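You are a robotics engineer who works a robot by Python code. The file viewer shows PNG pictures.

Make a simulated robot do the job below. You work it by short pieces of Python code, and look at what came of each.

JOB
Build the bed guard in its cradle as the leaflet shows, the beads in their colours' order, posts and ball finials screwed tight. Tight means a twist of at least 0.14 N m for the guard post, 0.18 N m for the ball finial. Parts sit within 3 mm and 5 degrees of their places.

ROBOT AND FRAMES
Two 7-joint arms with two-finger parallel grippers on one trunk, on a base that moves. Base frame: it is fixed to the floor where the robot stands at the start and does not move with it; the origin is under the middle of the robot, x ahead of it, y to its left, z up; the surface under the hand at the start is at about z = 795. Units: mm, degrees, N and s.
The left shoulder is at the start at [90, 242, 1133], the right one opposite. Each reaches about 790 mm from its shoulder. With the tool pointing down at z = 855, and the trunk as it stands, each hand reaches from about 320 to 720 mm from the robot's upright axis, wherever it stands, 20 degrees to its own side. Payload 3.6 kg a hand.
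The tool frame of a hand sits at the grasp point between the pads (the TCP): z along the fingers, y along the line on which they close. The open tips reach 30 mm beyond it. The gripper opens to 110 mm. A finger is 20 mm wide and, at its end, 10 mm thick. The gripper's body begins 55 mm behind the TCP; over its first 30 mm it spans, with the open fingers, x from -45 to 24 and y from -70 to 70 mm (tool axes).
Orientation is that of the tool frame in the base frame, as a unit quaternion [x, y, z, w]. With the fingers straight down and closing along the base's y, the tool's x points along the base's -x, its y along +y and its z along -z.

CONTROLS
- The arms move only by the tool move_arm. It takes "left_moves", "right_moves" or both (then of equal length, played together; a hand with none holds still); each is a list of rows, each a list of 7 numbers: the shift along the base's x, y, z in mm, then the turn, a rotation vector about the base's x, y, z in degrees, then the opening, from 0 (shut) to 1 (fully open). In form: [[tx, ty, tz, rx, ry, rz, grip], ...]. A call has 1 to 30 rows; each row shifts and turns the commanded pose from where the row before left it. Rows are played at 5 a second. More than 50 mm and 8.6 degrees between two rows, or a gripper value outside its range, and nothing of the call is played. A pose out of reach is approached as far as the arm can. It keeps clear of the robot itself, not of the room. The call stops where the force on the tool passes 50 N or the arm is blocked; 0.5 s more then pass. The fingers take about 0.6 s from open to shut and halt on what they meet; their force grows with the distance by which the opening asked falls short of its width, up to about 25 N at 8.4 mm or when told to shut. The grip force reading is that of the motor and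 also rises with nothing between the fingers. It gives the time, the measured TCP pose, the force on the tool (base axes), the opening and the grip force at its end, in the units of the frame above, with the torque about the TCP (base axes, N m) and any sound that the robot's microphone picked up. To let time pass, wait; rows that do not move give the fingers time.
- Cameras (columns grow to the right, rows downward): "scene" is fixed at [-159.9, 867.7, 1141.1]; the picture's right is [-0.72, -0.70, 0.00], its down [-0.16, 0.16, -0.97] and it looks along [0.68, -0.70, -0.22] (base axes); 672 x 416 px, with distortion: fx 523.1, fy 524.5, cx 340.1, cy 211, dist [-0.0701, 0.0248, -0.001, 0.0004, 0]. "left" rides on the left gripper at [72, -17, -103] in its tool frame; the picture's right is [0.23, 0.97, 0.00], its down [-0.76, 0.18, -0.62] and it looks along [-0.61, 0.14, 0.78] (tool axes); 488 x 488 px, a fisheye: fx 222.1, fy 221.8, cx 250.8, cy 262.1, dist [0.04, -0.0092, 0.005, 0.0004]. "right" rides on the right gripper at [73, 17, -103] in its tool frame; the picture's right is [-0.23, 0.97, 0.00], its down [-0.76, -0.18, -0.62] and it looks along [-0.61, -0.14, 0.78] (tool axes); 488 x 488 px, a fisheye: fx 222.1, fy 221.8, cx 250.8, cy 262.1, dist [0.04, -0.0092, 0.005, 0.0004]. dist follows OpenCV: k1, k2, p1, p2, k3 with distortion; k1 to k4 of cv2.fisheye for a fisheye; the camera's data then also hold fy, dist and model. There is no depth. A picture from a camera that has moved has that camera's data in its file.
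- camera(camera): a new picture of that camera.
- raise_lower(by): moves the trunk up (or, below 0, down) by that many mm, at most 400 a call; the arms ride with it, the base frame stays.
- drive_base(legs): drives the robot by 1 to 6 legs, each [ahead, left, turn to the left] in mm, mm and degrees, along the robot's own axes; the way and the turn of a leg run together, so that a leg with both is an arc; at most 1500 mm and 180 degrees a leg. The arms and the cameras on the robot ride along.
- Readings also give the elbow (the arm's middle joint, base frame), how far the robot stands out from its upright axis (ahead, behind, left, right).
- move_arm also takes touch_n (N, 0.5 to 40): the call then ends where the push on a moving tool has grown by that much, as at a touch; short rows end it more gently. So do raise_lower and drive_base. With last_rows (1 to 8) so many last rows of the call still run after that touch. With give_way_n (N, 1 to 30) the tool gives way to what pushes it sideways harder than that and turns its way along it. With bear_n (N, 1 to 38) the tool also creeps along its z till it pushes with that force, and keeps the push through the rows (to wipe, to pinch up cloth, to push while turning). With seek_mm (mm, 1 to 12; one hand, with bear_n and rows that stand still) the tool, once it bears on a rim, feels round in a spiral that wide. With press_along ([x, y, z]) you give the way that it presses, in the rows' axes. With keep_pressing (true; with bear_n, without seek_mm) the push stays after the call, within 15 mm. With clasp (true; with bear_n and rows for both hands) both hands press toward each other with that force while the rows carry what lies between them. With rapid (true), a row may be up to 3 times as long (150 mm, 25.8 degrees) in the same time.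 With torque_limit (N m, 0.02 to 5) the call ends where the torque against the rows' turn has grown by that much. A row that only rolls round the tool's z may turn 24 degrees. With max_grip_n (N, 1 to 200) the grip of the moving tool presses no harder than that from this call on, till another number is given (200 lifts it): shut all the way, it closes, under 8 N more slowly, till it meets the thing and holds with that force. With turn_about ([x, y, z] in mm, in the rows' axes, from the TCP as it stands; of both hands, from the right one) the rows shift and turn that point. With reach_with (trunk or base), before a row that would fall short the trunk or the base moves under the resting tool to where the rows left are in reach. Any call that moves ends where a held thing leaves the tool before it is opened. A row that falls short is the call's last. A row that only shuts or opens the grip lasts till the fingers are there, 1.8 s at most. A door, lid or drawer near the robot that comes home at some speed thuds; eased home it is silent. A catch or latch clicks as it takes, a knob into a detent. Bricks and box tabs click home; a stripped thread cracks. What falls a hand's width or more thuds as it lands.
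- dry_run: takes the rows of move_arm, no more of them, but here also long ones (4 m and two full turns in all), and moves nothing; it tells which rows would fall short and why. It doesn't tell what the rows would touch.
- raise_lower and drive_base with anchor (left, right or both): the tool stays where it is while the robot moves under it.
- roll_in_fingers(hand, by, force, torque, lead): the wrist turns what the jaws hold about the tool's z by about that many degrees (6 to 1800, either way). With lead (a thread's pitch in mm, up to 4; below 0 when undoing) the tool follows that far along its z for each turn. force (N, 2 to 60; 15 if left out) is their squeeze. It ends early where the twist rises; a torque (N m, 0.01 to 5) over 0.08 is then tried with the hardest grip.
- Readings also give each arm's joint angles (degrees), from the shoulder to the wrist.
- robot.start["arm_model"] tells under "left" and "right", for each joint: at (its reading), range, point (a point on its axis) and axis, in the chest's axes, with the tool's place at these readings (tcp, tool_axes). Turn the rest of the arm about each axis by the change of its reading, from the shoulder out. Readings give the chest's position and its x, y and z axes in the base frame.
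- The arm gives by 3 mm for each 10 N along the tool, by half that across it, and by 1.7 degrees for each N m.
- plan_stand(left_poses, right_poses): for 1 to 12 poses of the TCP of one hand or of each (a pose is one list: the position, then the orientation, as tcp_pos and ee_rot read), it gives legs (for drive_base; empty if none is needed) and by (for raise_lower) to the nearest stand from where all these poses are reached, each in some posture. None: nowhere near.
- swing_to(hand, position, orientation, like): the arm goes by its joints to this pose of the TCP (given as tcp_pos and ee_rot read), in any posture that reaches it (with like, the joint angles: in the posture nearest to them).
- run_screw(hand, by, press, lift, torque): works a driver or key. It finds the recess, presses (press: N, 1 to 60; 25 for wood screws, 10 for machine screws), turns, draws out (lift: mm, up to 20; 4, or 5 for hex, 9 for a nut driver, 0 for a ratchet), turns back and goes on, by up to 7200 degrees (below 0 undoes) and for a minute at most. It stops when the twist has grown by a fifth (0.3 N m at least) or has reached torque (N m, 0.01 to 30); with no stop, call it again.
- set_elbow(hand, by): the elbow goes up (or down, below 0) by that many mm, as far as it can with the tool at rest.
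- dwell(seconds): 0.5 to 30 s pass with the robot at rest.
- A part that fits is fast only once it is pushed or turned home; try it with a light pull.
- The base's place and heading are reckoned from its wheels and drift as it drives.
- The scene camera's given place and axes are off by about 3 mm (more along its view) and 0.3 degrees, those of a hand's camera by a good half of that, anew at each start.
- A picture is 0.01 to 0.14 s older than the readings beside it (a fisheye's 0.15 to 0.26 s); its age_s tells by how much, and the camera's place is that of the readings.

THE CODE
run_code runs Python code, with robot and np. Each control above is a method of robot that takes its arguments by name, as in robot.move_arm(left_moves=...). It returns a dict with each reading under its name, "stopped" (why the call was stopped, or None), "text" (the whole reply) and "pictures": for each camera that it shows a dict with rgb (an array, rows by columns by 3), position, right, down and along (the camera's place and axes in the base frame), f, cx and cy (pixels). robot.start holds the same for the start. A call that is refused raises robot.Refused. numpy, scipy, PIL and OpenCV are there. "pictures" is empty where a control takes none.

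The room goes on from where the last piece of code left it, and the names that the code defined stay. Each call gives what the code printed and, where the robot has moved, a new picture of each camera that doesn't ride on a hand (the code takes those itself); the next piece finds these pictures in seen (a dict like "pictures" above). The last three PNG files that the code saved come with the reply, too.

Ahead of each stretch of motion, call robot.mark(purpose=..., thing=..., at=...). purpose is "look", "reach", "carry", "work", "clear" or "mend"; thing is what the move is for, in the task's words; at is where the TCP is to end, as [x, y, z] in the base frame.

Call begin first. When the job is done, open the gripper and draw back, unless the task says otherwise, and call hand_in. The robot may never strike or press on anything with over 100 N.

Request:
begin()

```text
The code runs in /workdir/runs/start0.
time_s: 0.0
left_tcp_pos: [344.4, 345.0, 1086.5]
left_ee_rot: [0.0, 1.0, 0.0, 0.0]
left_ft_force: [-0.6, -0.1, -0.2]
left_torque: [-0.01, 0.02, 0.02]
left_gripper_width: 109.9
left_finger_force: 0.1
left_joint angles: [18.4, 132.0, 3.0, 129.6, 155.1, -86.2, 56.8]
left_elbow: [91.8, 472.9, 1345.9]
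right_tcp_pos: [412.4, -14.8, 1102.0]
right_ee_rot: [0.0, 1.0, 0.0, -0.001]
right_ft_force: [-0.3, 1.1, -0.2]
right_torque: [0.01, 0.0, -0.02]
right_gripper_width: 109.8
right_finger_force: 0.1
right_joint angles: [128.9, 15.9, -91.2, 101.7, -98.7, 110.8, -130.3]
right_elbow: [364.5, -298.9, 1274.1]
trunk travel left (down, up): [-250.0, 513.0]
robot x, y, heading: [-1.8, -2.9, 0.3]
stands out: [471.0, 278.0, 551.0, 350.0]
chest position: [71.2, -0.3, 1136.9]
chest axes: [[0.9805, 0.0, -0.1964], [0.0, 1.0, -0.0001], [0.1964, 0.0001, 0.9805]]
at 0 s; pictures: scene
```

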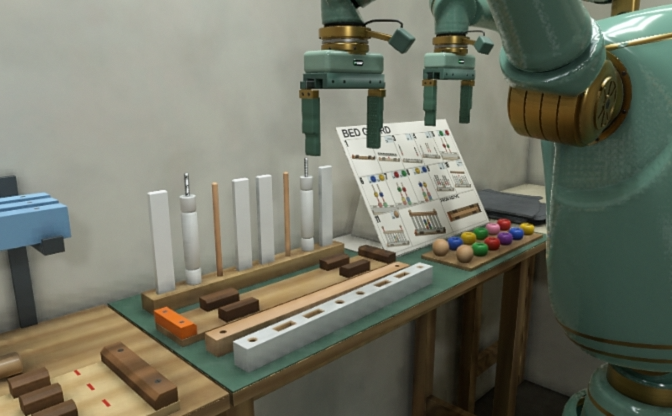

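```python
from PIL import Image
import cv2, json
def save(p,name,scale=1):
    im=Image.fromarray(p['rgb'])
    if scale!=1: im=im.resize((int(im.width*scale),int(im.height*scale)),Image.LANCZOS)
    im.save(name)
P={}
for c in ['scene','left','right']:
    r=robot.camera(camera=c)
    P[c]=r['pictures'][c]
    print({k:v for k,v in P[c].items() if k!='rgb'})
    save(P[c],c+'.png',2 if c!='scene' else 2.5)
print(robot.start.keys())
print(robot.start['arm_model'])
```

```text
{'position': array([-159.9,  867.7, 1141.1]), 'right': array([-0.7157, -0.6984,  0.    ]), 'down': array([-0.1562,  0.1601, -0.9747]), 'along': array([ 0.6807, -0.6975, -0.2237]), 'f': 523.1, 'cx': 340.1, 'cy': 211.0, 'fy': 524.5, 'dist': array([-0.0701,  0.0248, -0.001 ,  0.0004,  0.    ]), 'model': 'radial', 'age_s': 0.055}
{'position': array([ 272.5,  328.6, 1189.8]), 'right': array([-2.274e-01,  9.739e-01, -6.000e-04]), 'down': array([0.7617, 0.1782, 0.6229]), 'along': array([ 0.6066,  0.1412, -0.7824]), 'f': 222.1, 'cx': 250.8, 'cy': 262.1, 'fy': 221.8, 'dist': array([ 0.04  , -0.0092,  0.005 ,  0.0004]), 'model': 'fisheye', 'age_s': 0.203}
{'position': array([ 339.4,    3.8, 1205.9]), 'right': array([ 0.2272,  0.9738, -0.0017]), 'down': array([ 0.7622, -0.1767,  0.6226]), 'along': array([ 0.6061, -0.1427, -0.7825]), 'f': 222.1, 'cx': 250.8, 'cy': 262.1, 'fy': 221.8, 'dist': array([ 0.04  , -0.0092,  0.005 ,  0.0004]), 'model': 'fisheye', 'age_s': 0.172}
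dict_keys(['stopped', 'text', 'time_s', 'left_tcp_pos', 'left_ee_rot', 'left_ft_force', 'left_torque', 'left_gripper_width', 'left_finger_force', 'left_joint angles', 'left_elbow', 'right_tcp_pos', 'right_ee_rot', 'right_ft_force', 'right_torque', 'right_gripper_width', 'right_finger_force', 'right_joint angles', 'right_elbow', 'trunk travel left (down, up)', 'robot x, y, heading', 'stands out', 'chest position', 'chest axes', 'pictures', 'arm_model'])
{'left': {'at': [18.41, 131.95, 2.96, 129.65, 155.08, -86.23, 56.83], 'range': [[-66.0, 170.0], [-23.0, 147.0], [-147.0, 147.0], [2.0, 144.0], [-164.0, 164.0], [-164.0, 164.0], [-172.0, 172.0]], 'point': [[19.4, 173.5, 0.2], [19.4, 241.5, 0.2], [-0.4, 311.1, 59.6], [-19.3, 472.5, 208.4], [72.1, 442.4, 216.9], [239.6, 344.3, 190.7], [250.5, 344.3, 136.8]], 'axis': [[0.0, -1.0, -0.0001], [0.9487, 0.0, 0.3162], [0.2114, -0.7436, -0.6343], [0.2838, 0.6677, -0.6882], [-0.8551, 0.501, 0.1336], [-0.8089, -0.4747, 0.347], [-0.1974, -0.0006, 0.9803]], 'slides': [False, False, False, False, False, False, False], 'tcp': [277.1, 344.4, 4.5], 'tool_axes': [[-0.9803, -0.0009, -0.1974], [-0.001, 1.0, 0.0005], [0.1974, 0.0006, -0.9803]]}, 'right': {'at': [128.85, 15.9, -91.19, 101.66, -98.68, 110.81, -130.27], 'range': [[-66.0, 170.0], [-23.0, 147.0], [-147.0, 147.0], [2.0, 144.0], [-164.0, 164.0], [-164.0, 164.0], [-172.0, 172.0]], 'point': [[19.4, -173.8, 0.2], [19.4, -241.9, 0.1], [89.5, -267.5, 56.6], [259.6, -299.3, 193.0], [288.8, -209.6, 214.0], [302.5, -14.3, 220.0], [313.3, -14.3, 166.1]], 'axis': [[0.0, -1.0, -0.0001], [0.6277, 0.0001, -0.7784], [0.7487, -0.274, 0.6037], [-0.6232, 0.0198, 0.7818], [0.0703, 0.9971, 0.0307], [-0.5502, 0.5595, -0.6199], [0.1959, 0.0001, -0.9806]], 'slides': [False, False, False, False, False, False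, False], 'tcp': [339.7, -14.3, 33.7], 'tool_axes': [[-0.9806, -0.0004, -0.1959], [-0.0004, 1.0, 0.0], [0.1959, 0.0001, -0.9806]]}}
at 0 s; pictures: scene.png, left.png, right.png
```

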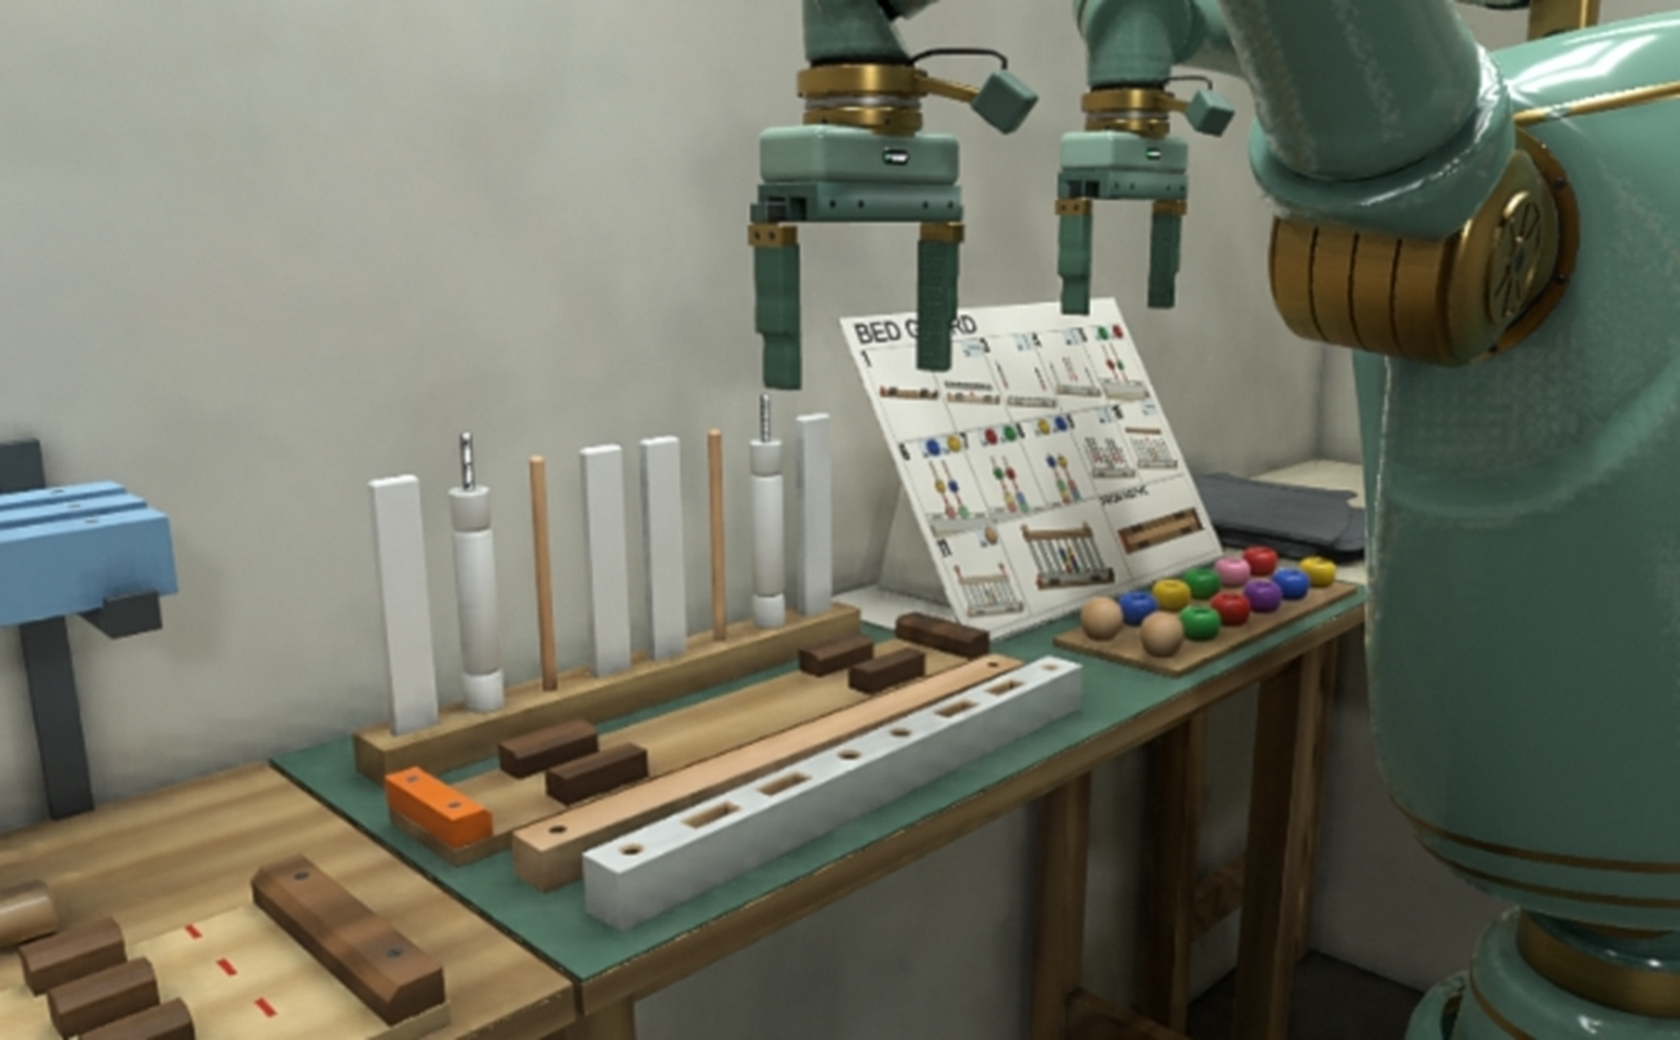

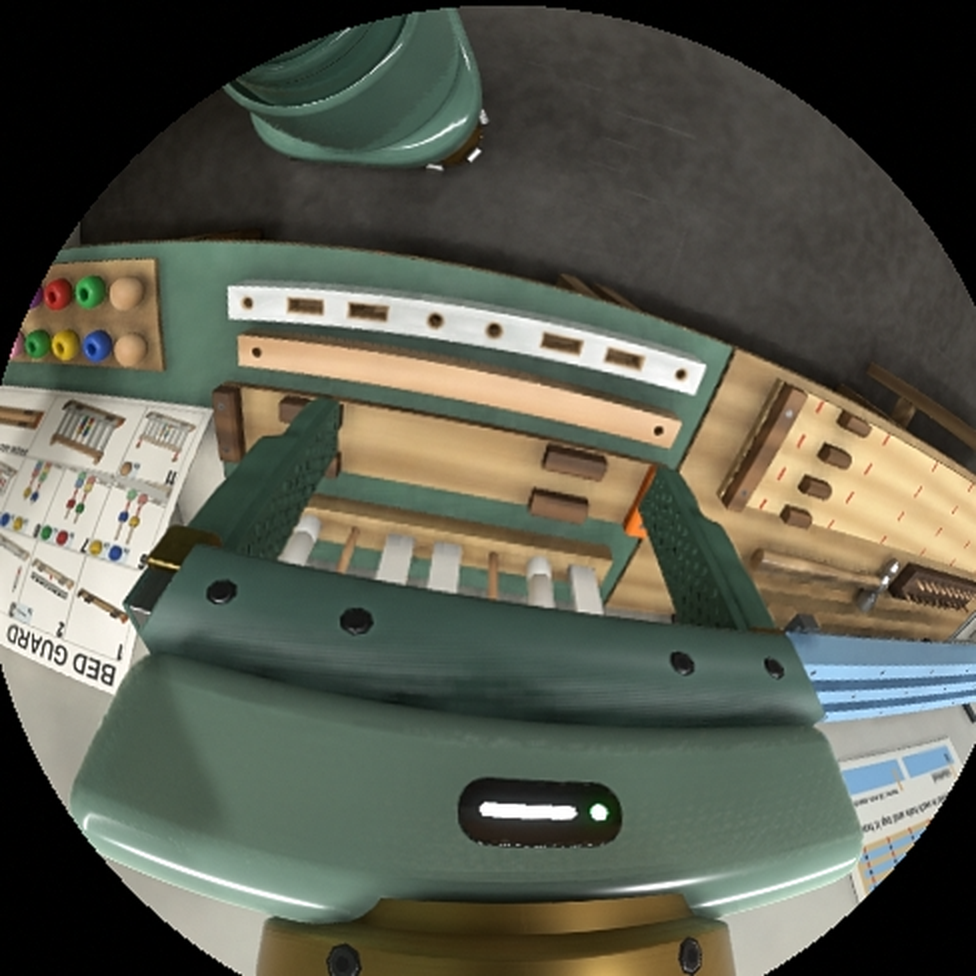

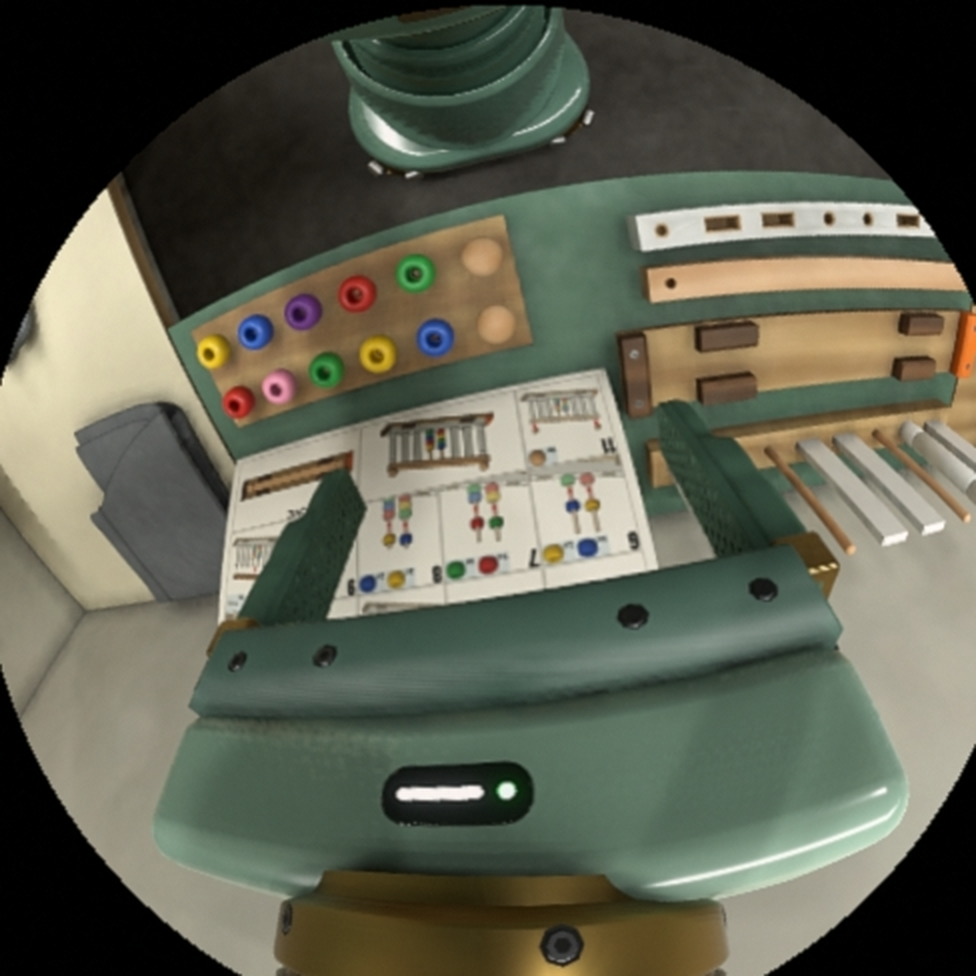

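```python
from scipy.spatial.transform import Rotation as Rot
def camR(p): 
    R=np.array([p['right'],p['down'],p['along']],float)
    U,_,Vt=np.linalg.svd(R); return U@Vt
def proj(p,X):
    X=np.asarray(X,float); sh=X.shape[:-1]; X=X.reshape(-1,3)
    c=(X-p['position'])@camR(p).T
    d=p['dist']
    if p['model']=='fisheye':
        r=np.hypot(c[:,0],c[:,1]); th=np.arctan2(r,c[:,2])
        td=th*(1+d[0]*th**2+d[1]*th**4+d[2]*th**6+d[3]*th**8)
        s=td/np.maximum(r,1e-9)
        u=p['f']*c[:,0]*s+p['cx']; v=p['fy']*c[:,1]*s+p['cy']
    else:
        x=c[:,0]/c[:,2]; y=c[:,1]/c[:,2]; r2=x*x+y*y
        k=1+d[0]*r2+d[1]*r2**2+d[4]*r2**3
        xd=x*k+2*d[2]*x*y+d[3]*(r2+2*x*x); yd=y*k+d[2]*(r2+2*y*y)+2*d[3]*x*y
        u=p['f']*xd+p['cx']; v=p['fy']*yd+p['cy']
    return np.stack([u,v],-1).reshape(sh+(2,))
def ray(p,uv):
    uv=np.asarray(uv,float); d=p['dist']
    x=(uv[0]-p['cx'])/p['f']; y=(uv[1]-p['cy'])/p['fy']
    if p['model']=='fisheye':
        td=np.hypot(x,y); th=td
        for _ in range(20):
            f=th*(1+d[0]*th**2+d[1]*th**4+d[2]*th**6+d[3]*th**8)-td
            g=1+3*d[0]*th**2+5*d[1]*th**4+7*d[2]*th**6+9*d[3]*th**8
            th-=f/g
        s=np.sin(th)/max(td,1e-9)
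        c=np.array([x*s,y*s,np.cos(th)])
    else:
        K=np.array([[p['f'],0,p['cx']],[0,p['fy'],p['cy']],[0,0,1]])
        q=cv2.undistortPoints(uv.reshape(1,1,2),K,np.array(d)).ravel()
        c=np.array([q[0],q[1],1.]); c/=np.linalg.norm(c)
    return camR(p).T@c
def onz(p,uv,z):
    r=ray(p,uv); return p['position']+r*(z-p['position'][2])/r[2]
def onplane(p,uv,P0,n):
    r=ray(p,uv); n=np.asarray(n,float); return p['position']+r*((np.asarray(P0)-p['position'])@n)/(r@n)
def tri(obs):
    A=np.zeros((3,3)); b=np.zeros(3)
    for p,uv in obs:
        r=ray(p,uv); M=np.eye(3)-np.outer(r,r); A+=M; b+=M@p['position']
    X=np.linalg.solve(A,b)
    return X,[np.round(proj(p,X)-uv,1) for p,uv in obs]
def warp(p,O,U,V,w,h):
    # image px (i,j) -> O+U*i+V*j
    i,j=np.meshgrid(np.arange(w),np.arange(h))
    X=np.asarray(O,float)+i[...,None]*np.asarray(U,float)+j[...,None]*np.asarray(V,float)
    uv=proj(p,X).astype(np.float32)
    return cv2.remap(p['rgb'],uv[...,0],uv[...,1],cv2.INTER_CUBIC)
def topview(p,z,x0,x1,y0,y1,s=2,grid=50,name=None):
    # up = +x, left = +y ; s px per mm
    w=int((y1-y0)*s); h=int((x1-x0)*s)
    im=warp(p,[x1,y1,z],[0,-1/s,0],[-1/s,0,0],w,h).copy()
    if grid:
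        ov=im.copy()
        for x in np.arange(np.ceil(x0/grid)*grid,x1,grid):
            j=int(round((x1-x)*s)); cv2.line(ov,(0,j),(w,j),(0,255,255),1)
        for y in np.arange(np.ceil(y0/grid)*grid,y1,grid):
            i=int(round((y1-y)*s)); cv2.line(ov,(i,0),(i,h),(0,255,255),1)
        im=cv2.addWeighted(ov,0.35,im,0.65,0)
        for x in np.arange(np.ceil(x0/grid)*grid,x1,grid):
            j=int(round((x1-x)*s)); cv2.putText(im,str(int(x)),(2,j-2),0,0.4,(255,255,0),1)
        for y in np.arange(np.ceil(y0/grid)*grid,y1,grid):
            i=int(round((y1-y)*s)); cv2.putText(im,str(int(y)),(i+2,12),0,0.4,(255,255,0),1)
    if name: Image.fromarray(im).save(name)
    return im
def crop(p,u0,v0,u1,v1,s,name=None,grid=10):
    rgb=p['rgb'] if isinstance(p,dict) else p
    i,j=np.meshgrid(np.arange(int((u1-u0)*s)),np.arange(int((v1-v0)*s)))
    im=cv2.remap(rgb,(u0+i/s).astype(np.float32),(v0+j/s).astype(np.float32),cv2.INTER_CUBIC)
    if grid:
        for u in range(int(np.ceil(u0/grid))*grid,int(u1),grid):
            a=int(round((u-u0)*s)); cv2.line(im,(a,0),(a,8),(255,255,0),1); cv2.putText(im,str(u),(a+2,18),0,0.35,(255,255,0),1)
            for v in range(int(np.ceil(v0/grid))*grid,int(v1),grid):
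                b=int(round((v-v0)*s)); cv2.circle(im,(a,b),1,(0,255,255),-1)
        for v in range(int(np.ceil(v0/grid))*grid,int(v1),grid):
            b=int(round((v-v0)*s)); cv2.line(im,(0,b),(8,b),(255,255,0),1); cv2.putText(im,str(v),(10,b+4),0,0.35,(255,255,0),1)
    if name: Image.fromarray(im).save(name)
    return im
def avgpic(c,n=6):
    ps=[robot.camera(camera=c)['pictures'][c] for _ in range(n)]
    p=dict(ps[-1]); p['rgb']=np.clip(np.mean([q['rgb'].astype(float) for q in ps],0)+.5,0,255).astype(np.uint8); return p
P0={c:avgpic(c) for c in ['scene','left','right']}
crop(P0['scene'],325,110,505,260,7,'a.png',grid=0)
topview(P0['left'],795,280,700,-300,700,1.6,name='b.png')
topview(P0['right'],795,280,700,-400,600,1.6,name='c.png')
```

```text
at 0 s; pictures: a.png, b.png, c.png
```

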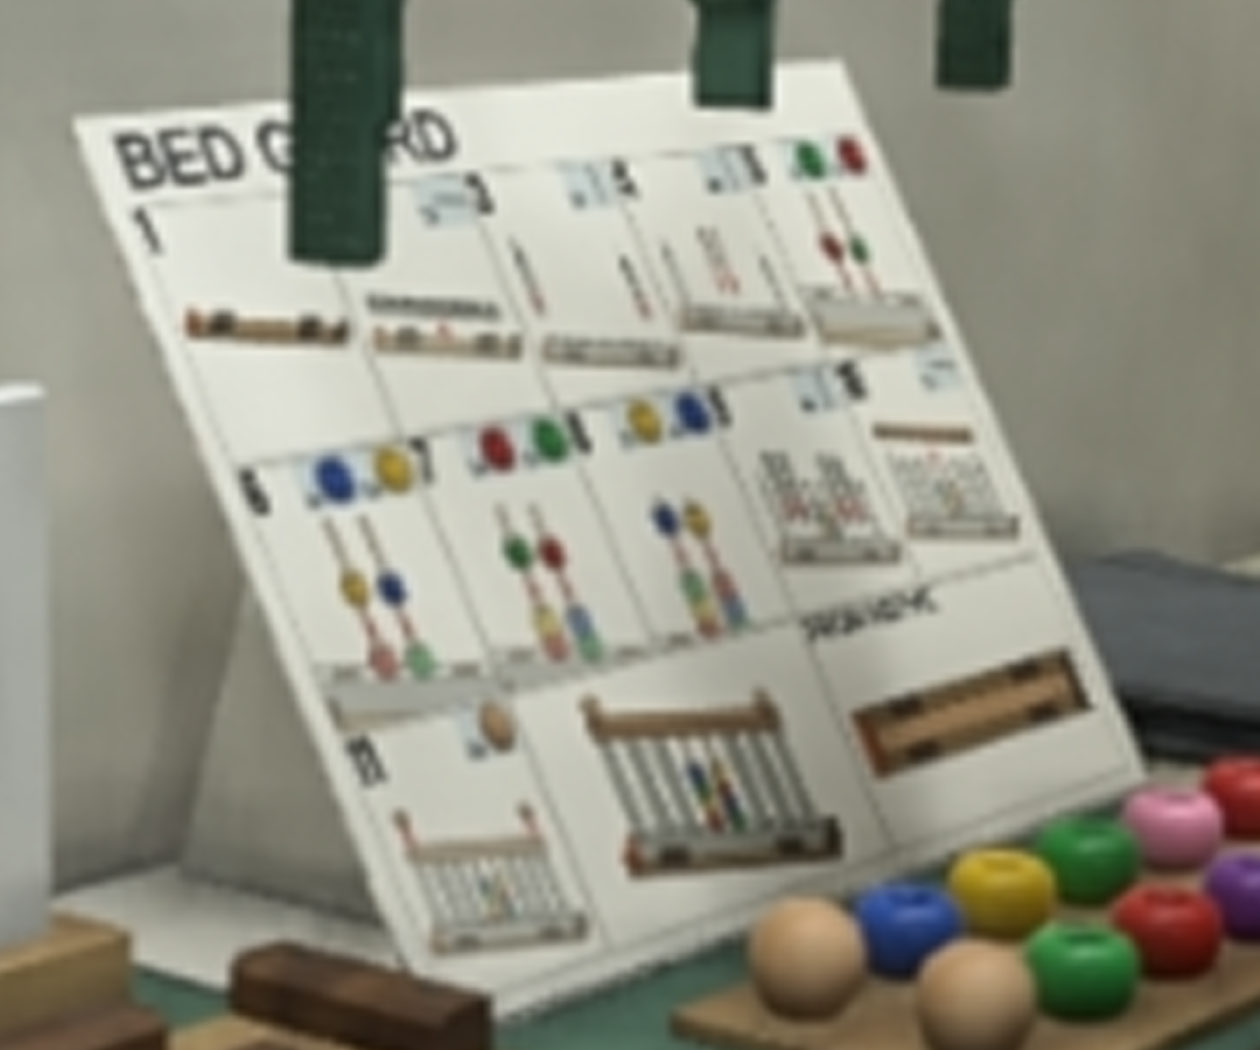

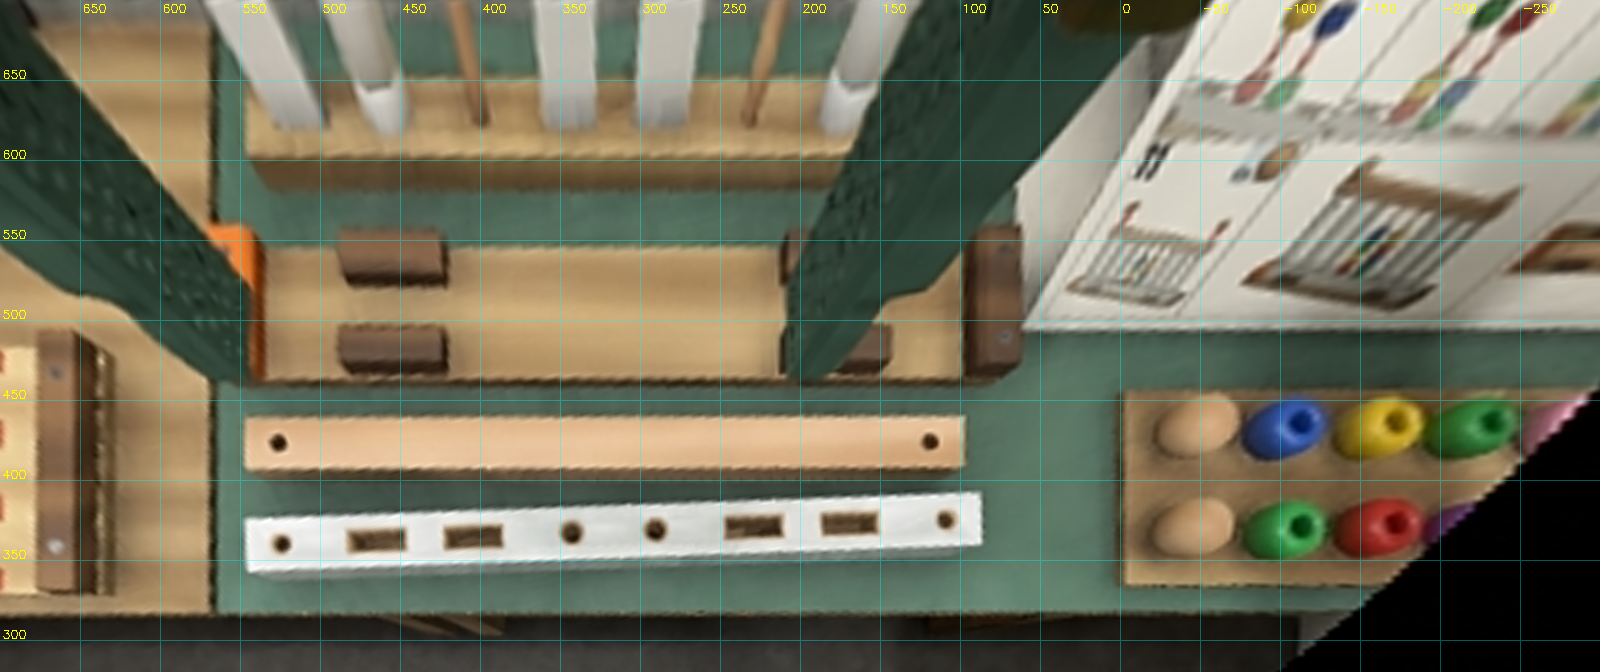

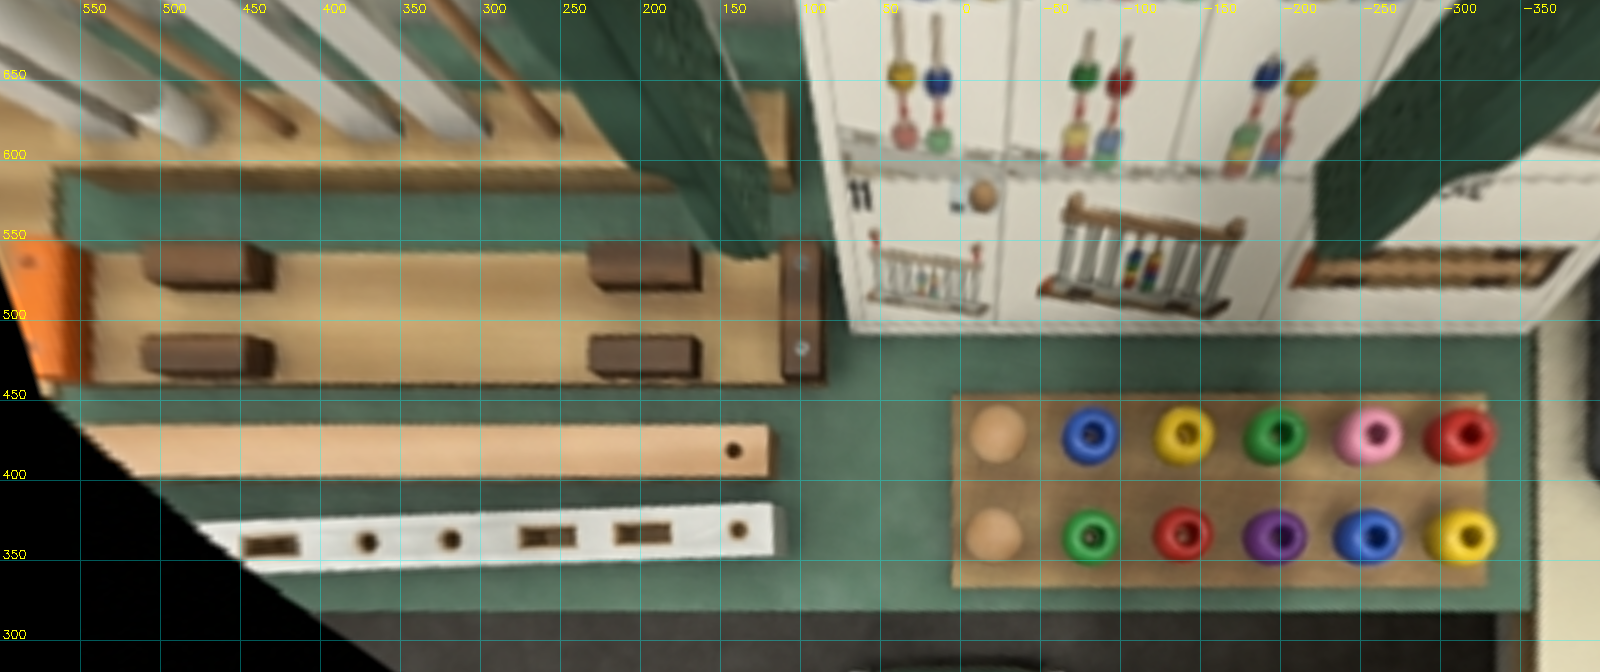

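```python
S,L,Rr=P0['scene'],P0['left'],P0['right']
print(tri([(S,(335.7,126.7)),(L,(58.5,345))]))
TL=tri([(S,(335.7,126.7)),(L,(58.5,345))])[0]
BL=np.array([492,66,795.]); BR=np.array([492,-355,795.])
Vv=(BL-TL); Vv[1]=0
s=3.6
h=int(np.linalg.norm(Vv)*s)+20; Vn=Vv/np.linalg.norm(Vv)
for nm,p in [('a',S),('b',L),('c',Rr)]:
    Image.fromarray(warp(p,[TL[0],75,TL[2]],[0,-1/s,0],Vn/s,int(440*s),h)).save(nm+'.png')
```

```text
(array([ 621.8530548 ,   76.15836105, 1065.72268516]), [array([1.2, 0.9]), array([0.8, 1.7])])
at 0 s; pictures: a.png, b.png, c.png
```

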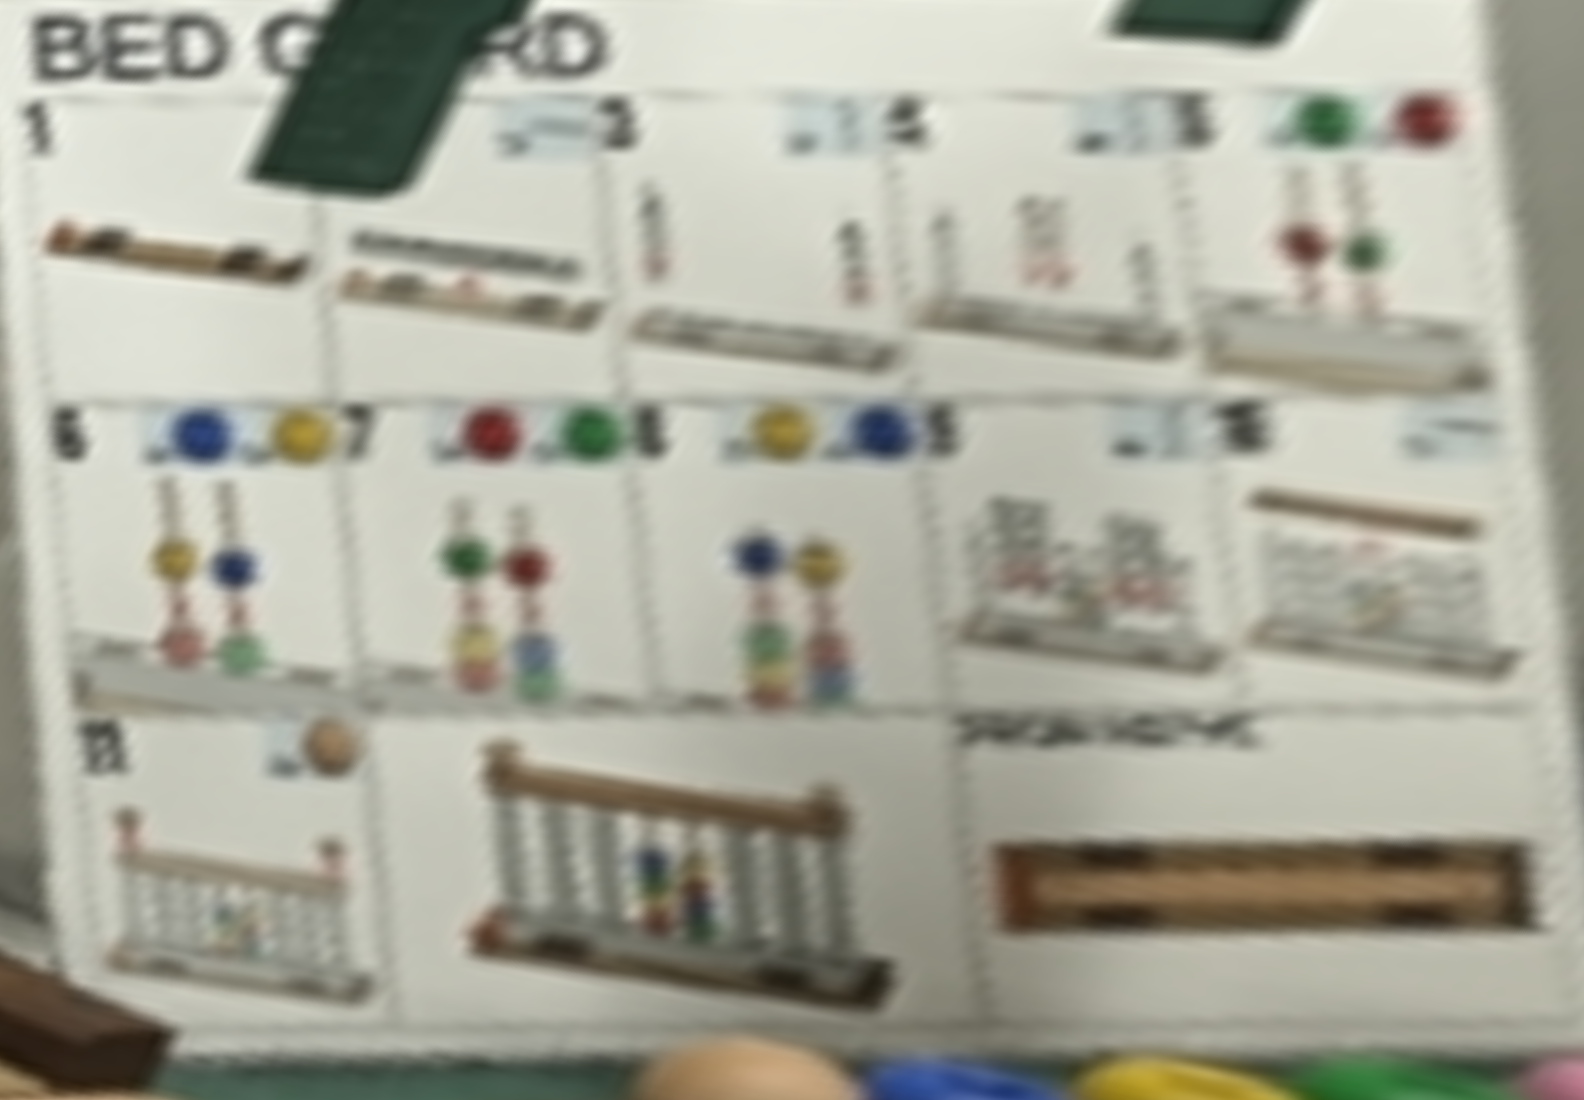

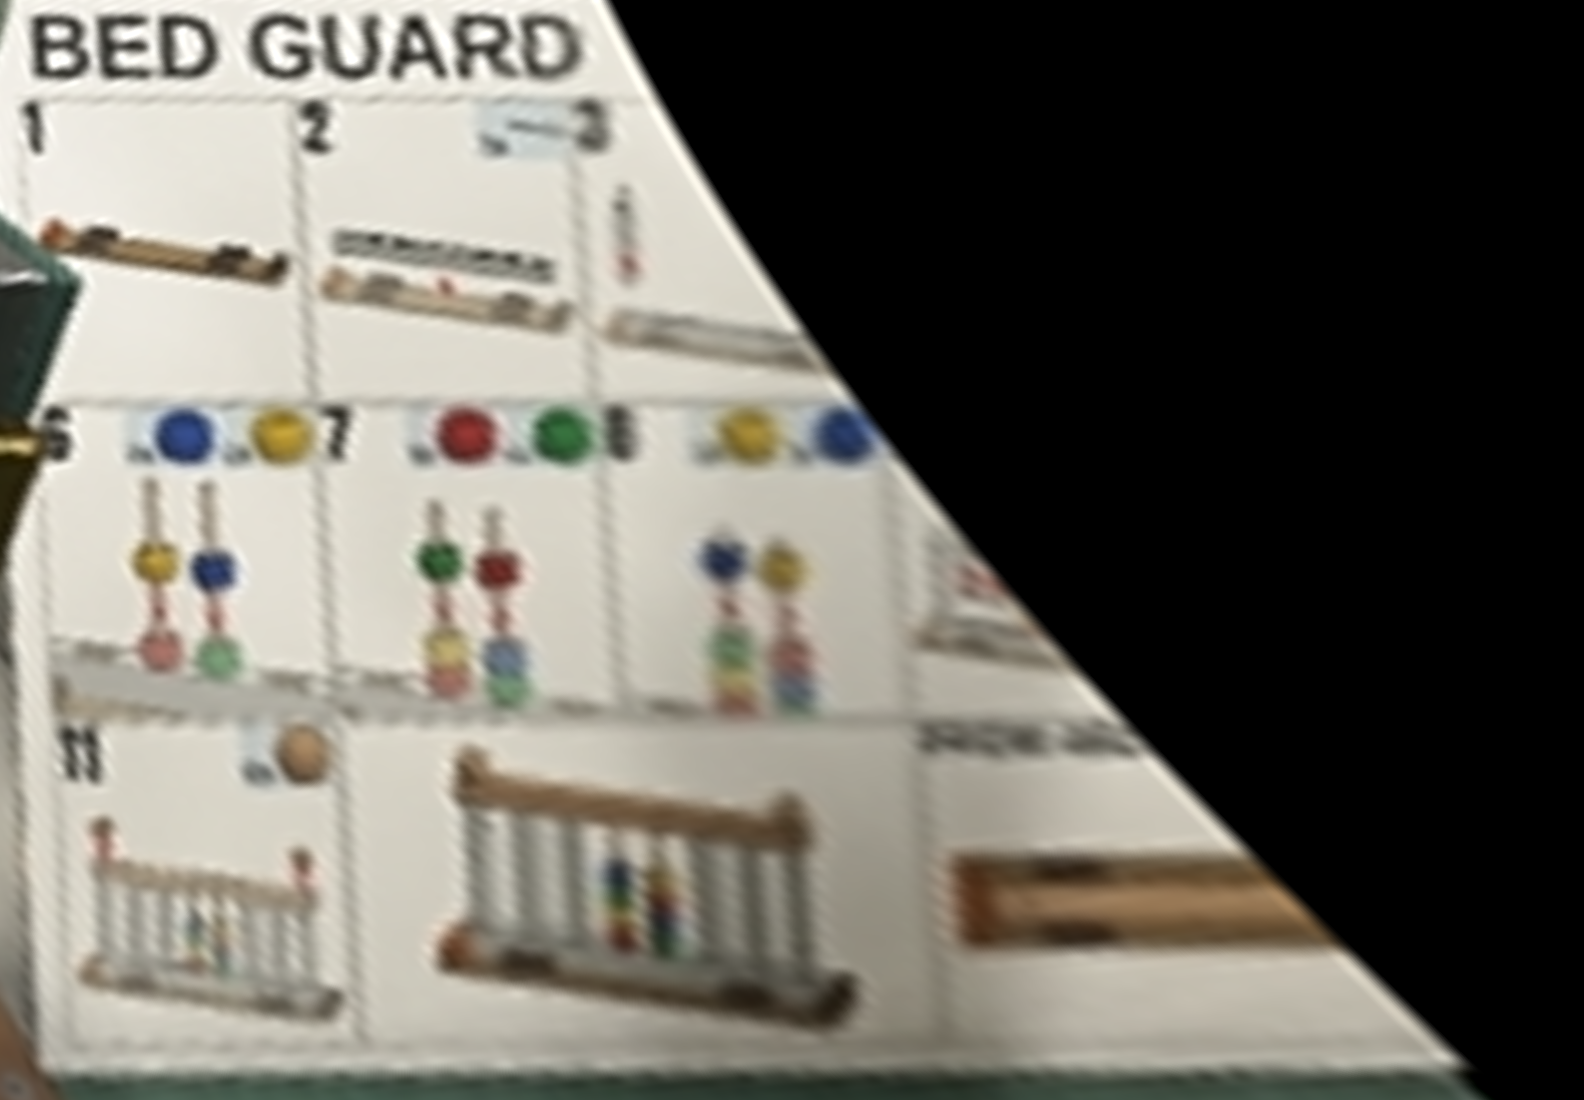

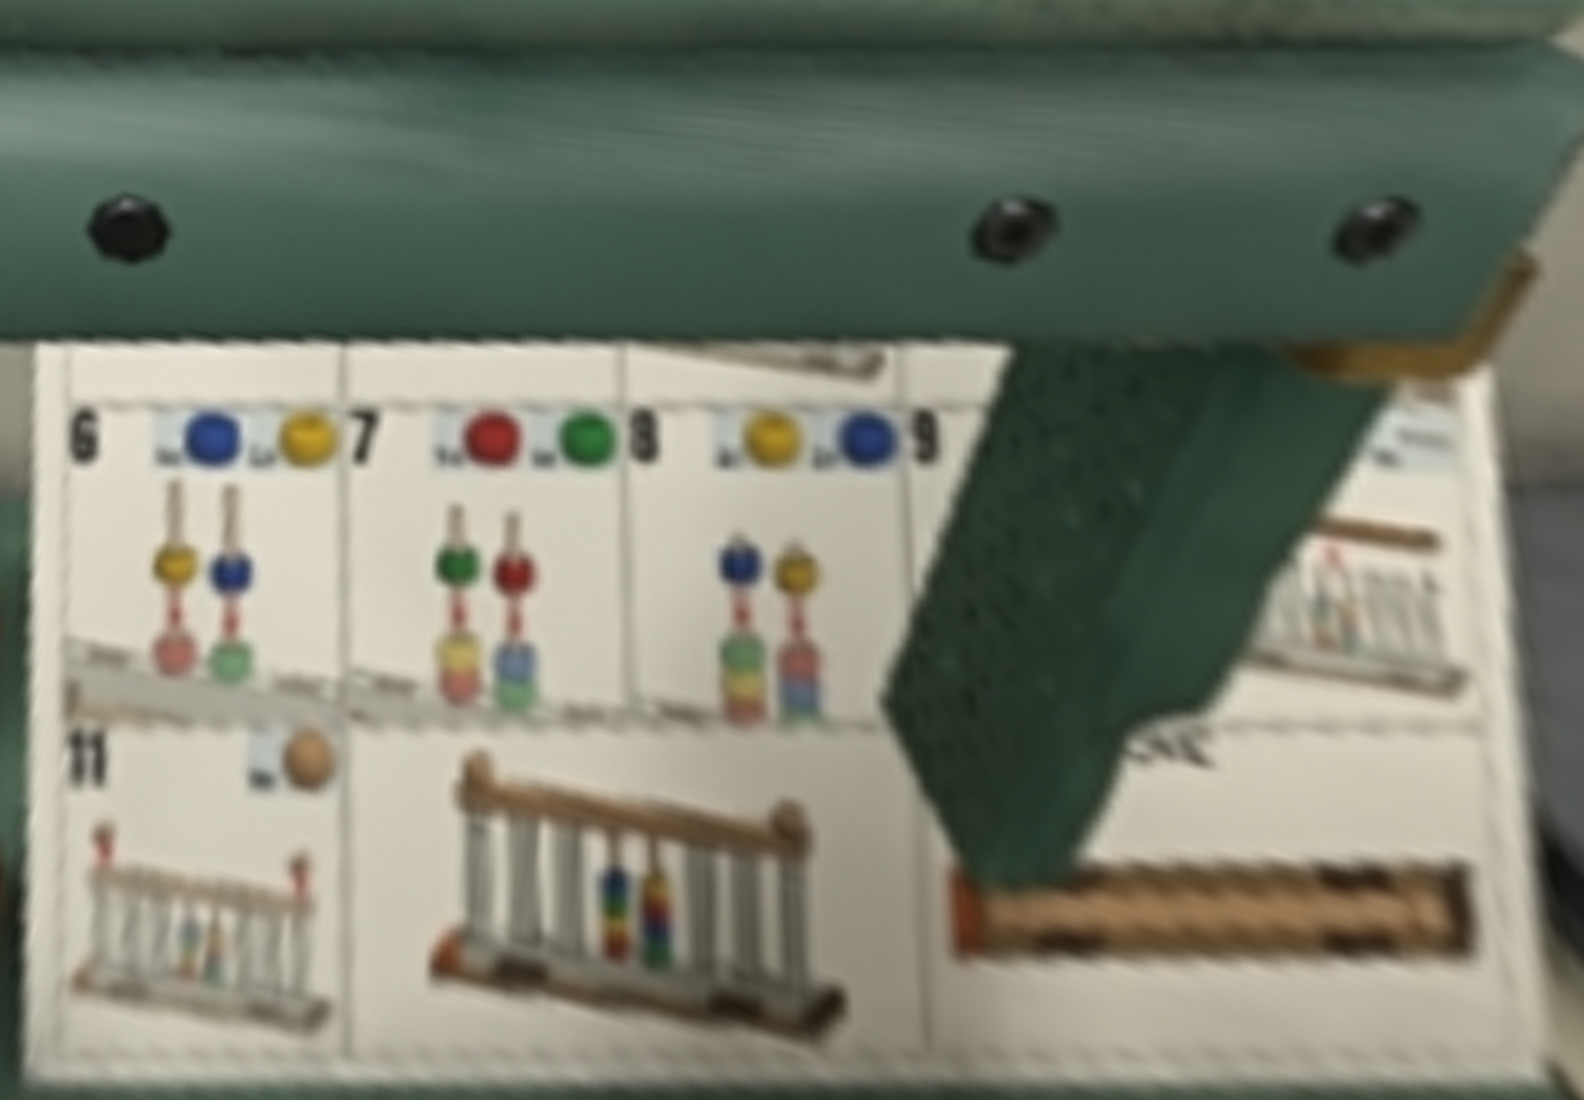

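```python
crop(S,130,140,350,320,7,'a.png')
crop(S,140,240,445,385,5.2,'b.png')
crop(L,95,130,365,320,5.8,'c.png')
```

```text
at 0 s; pictures: a.png, b.png, c.png
```

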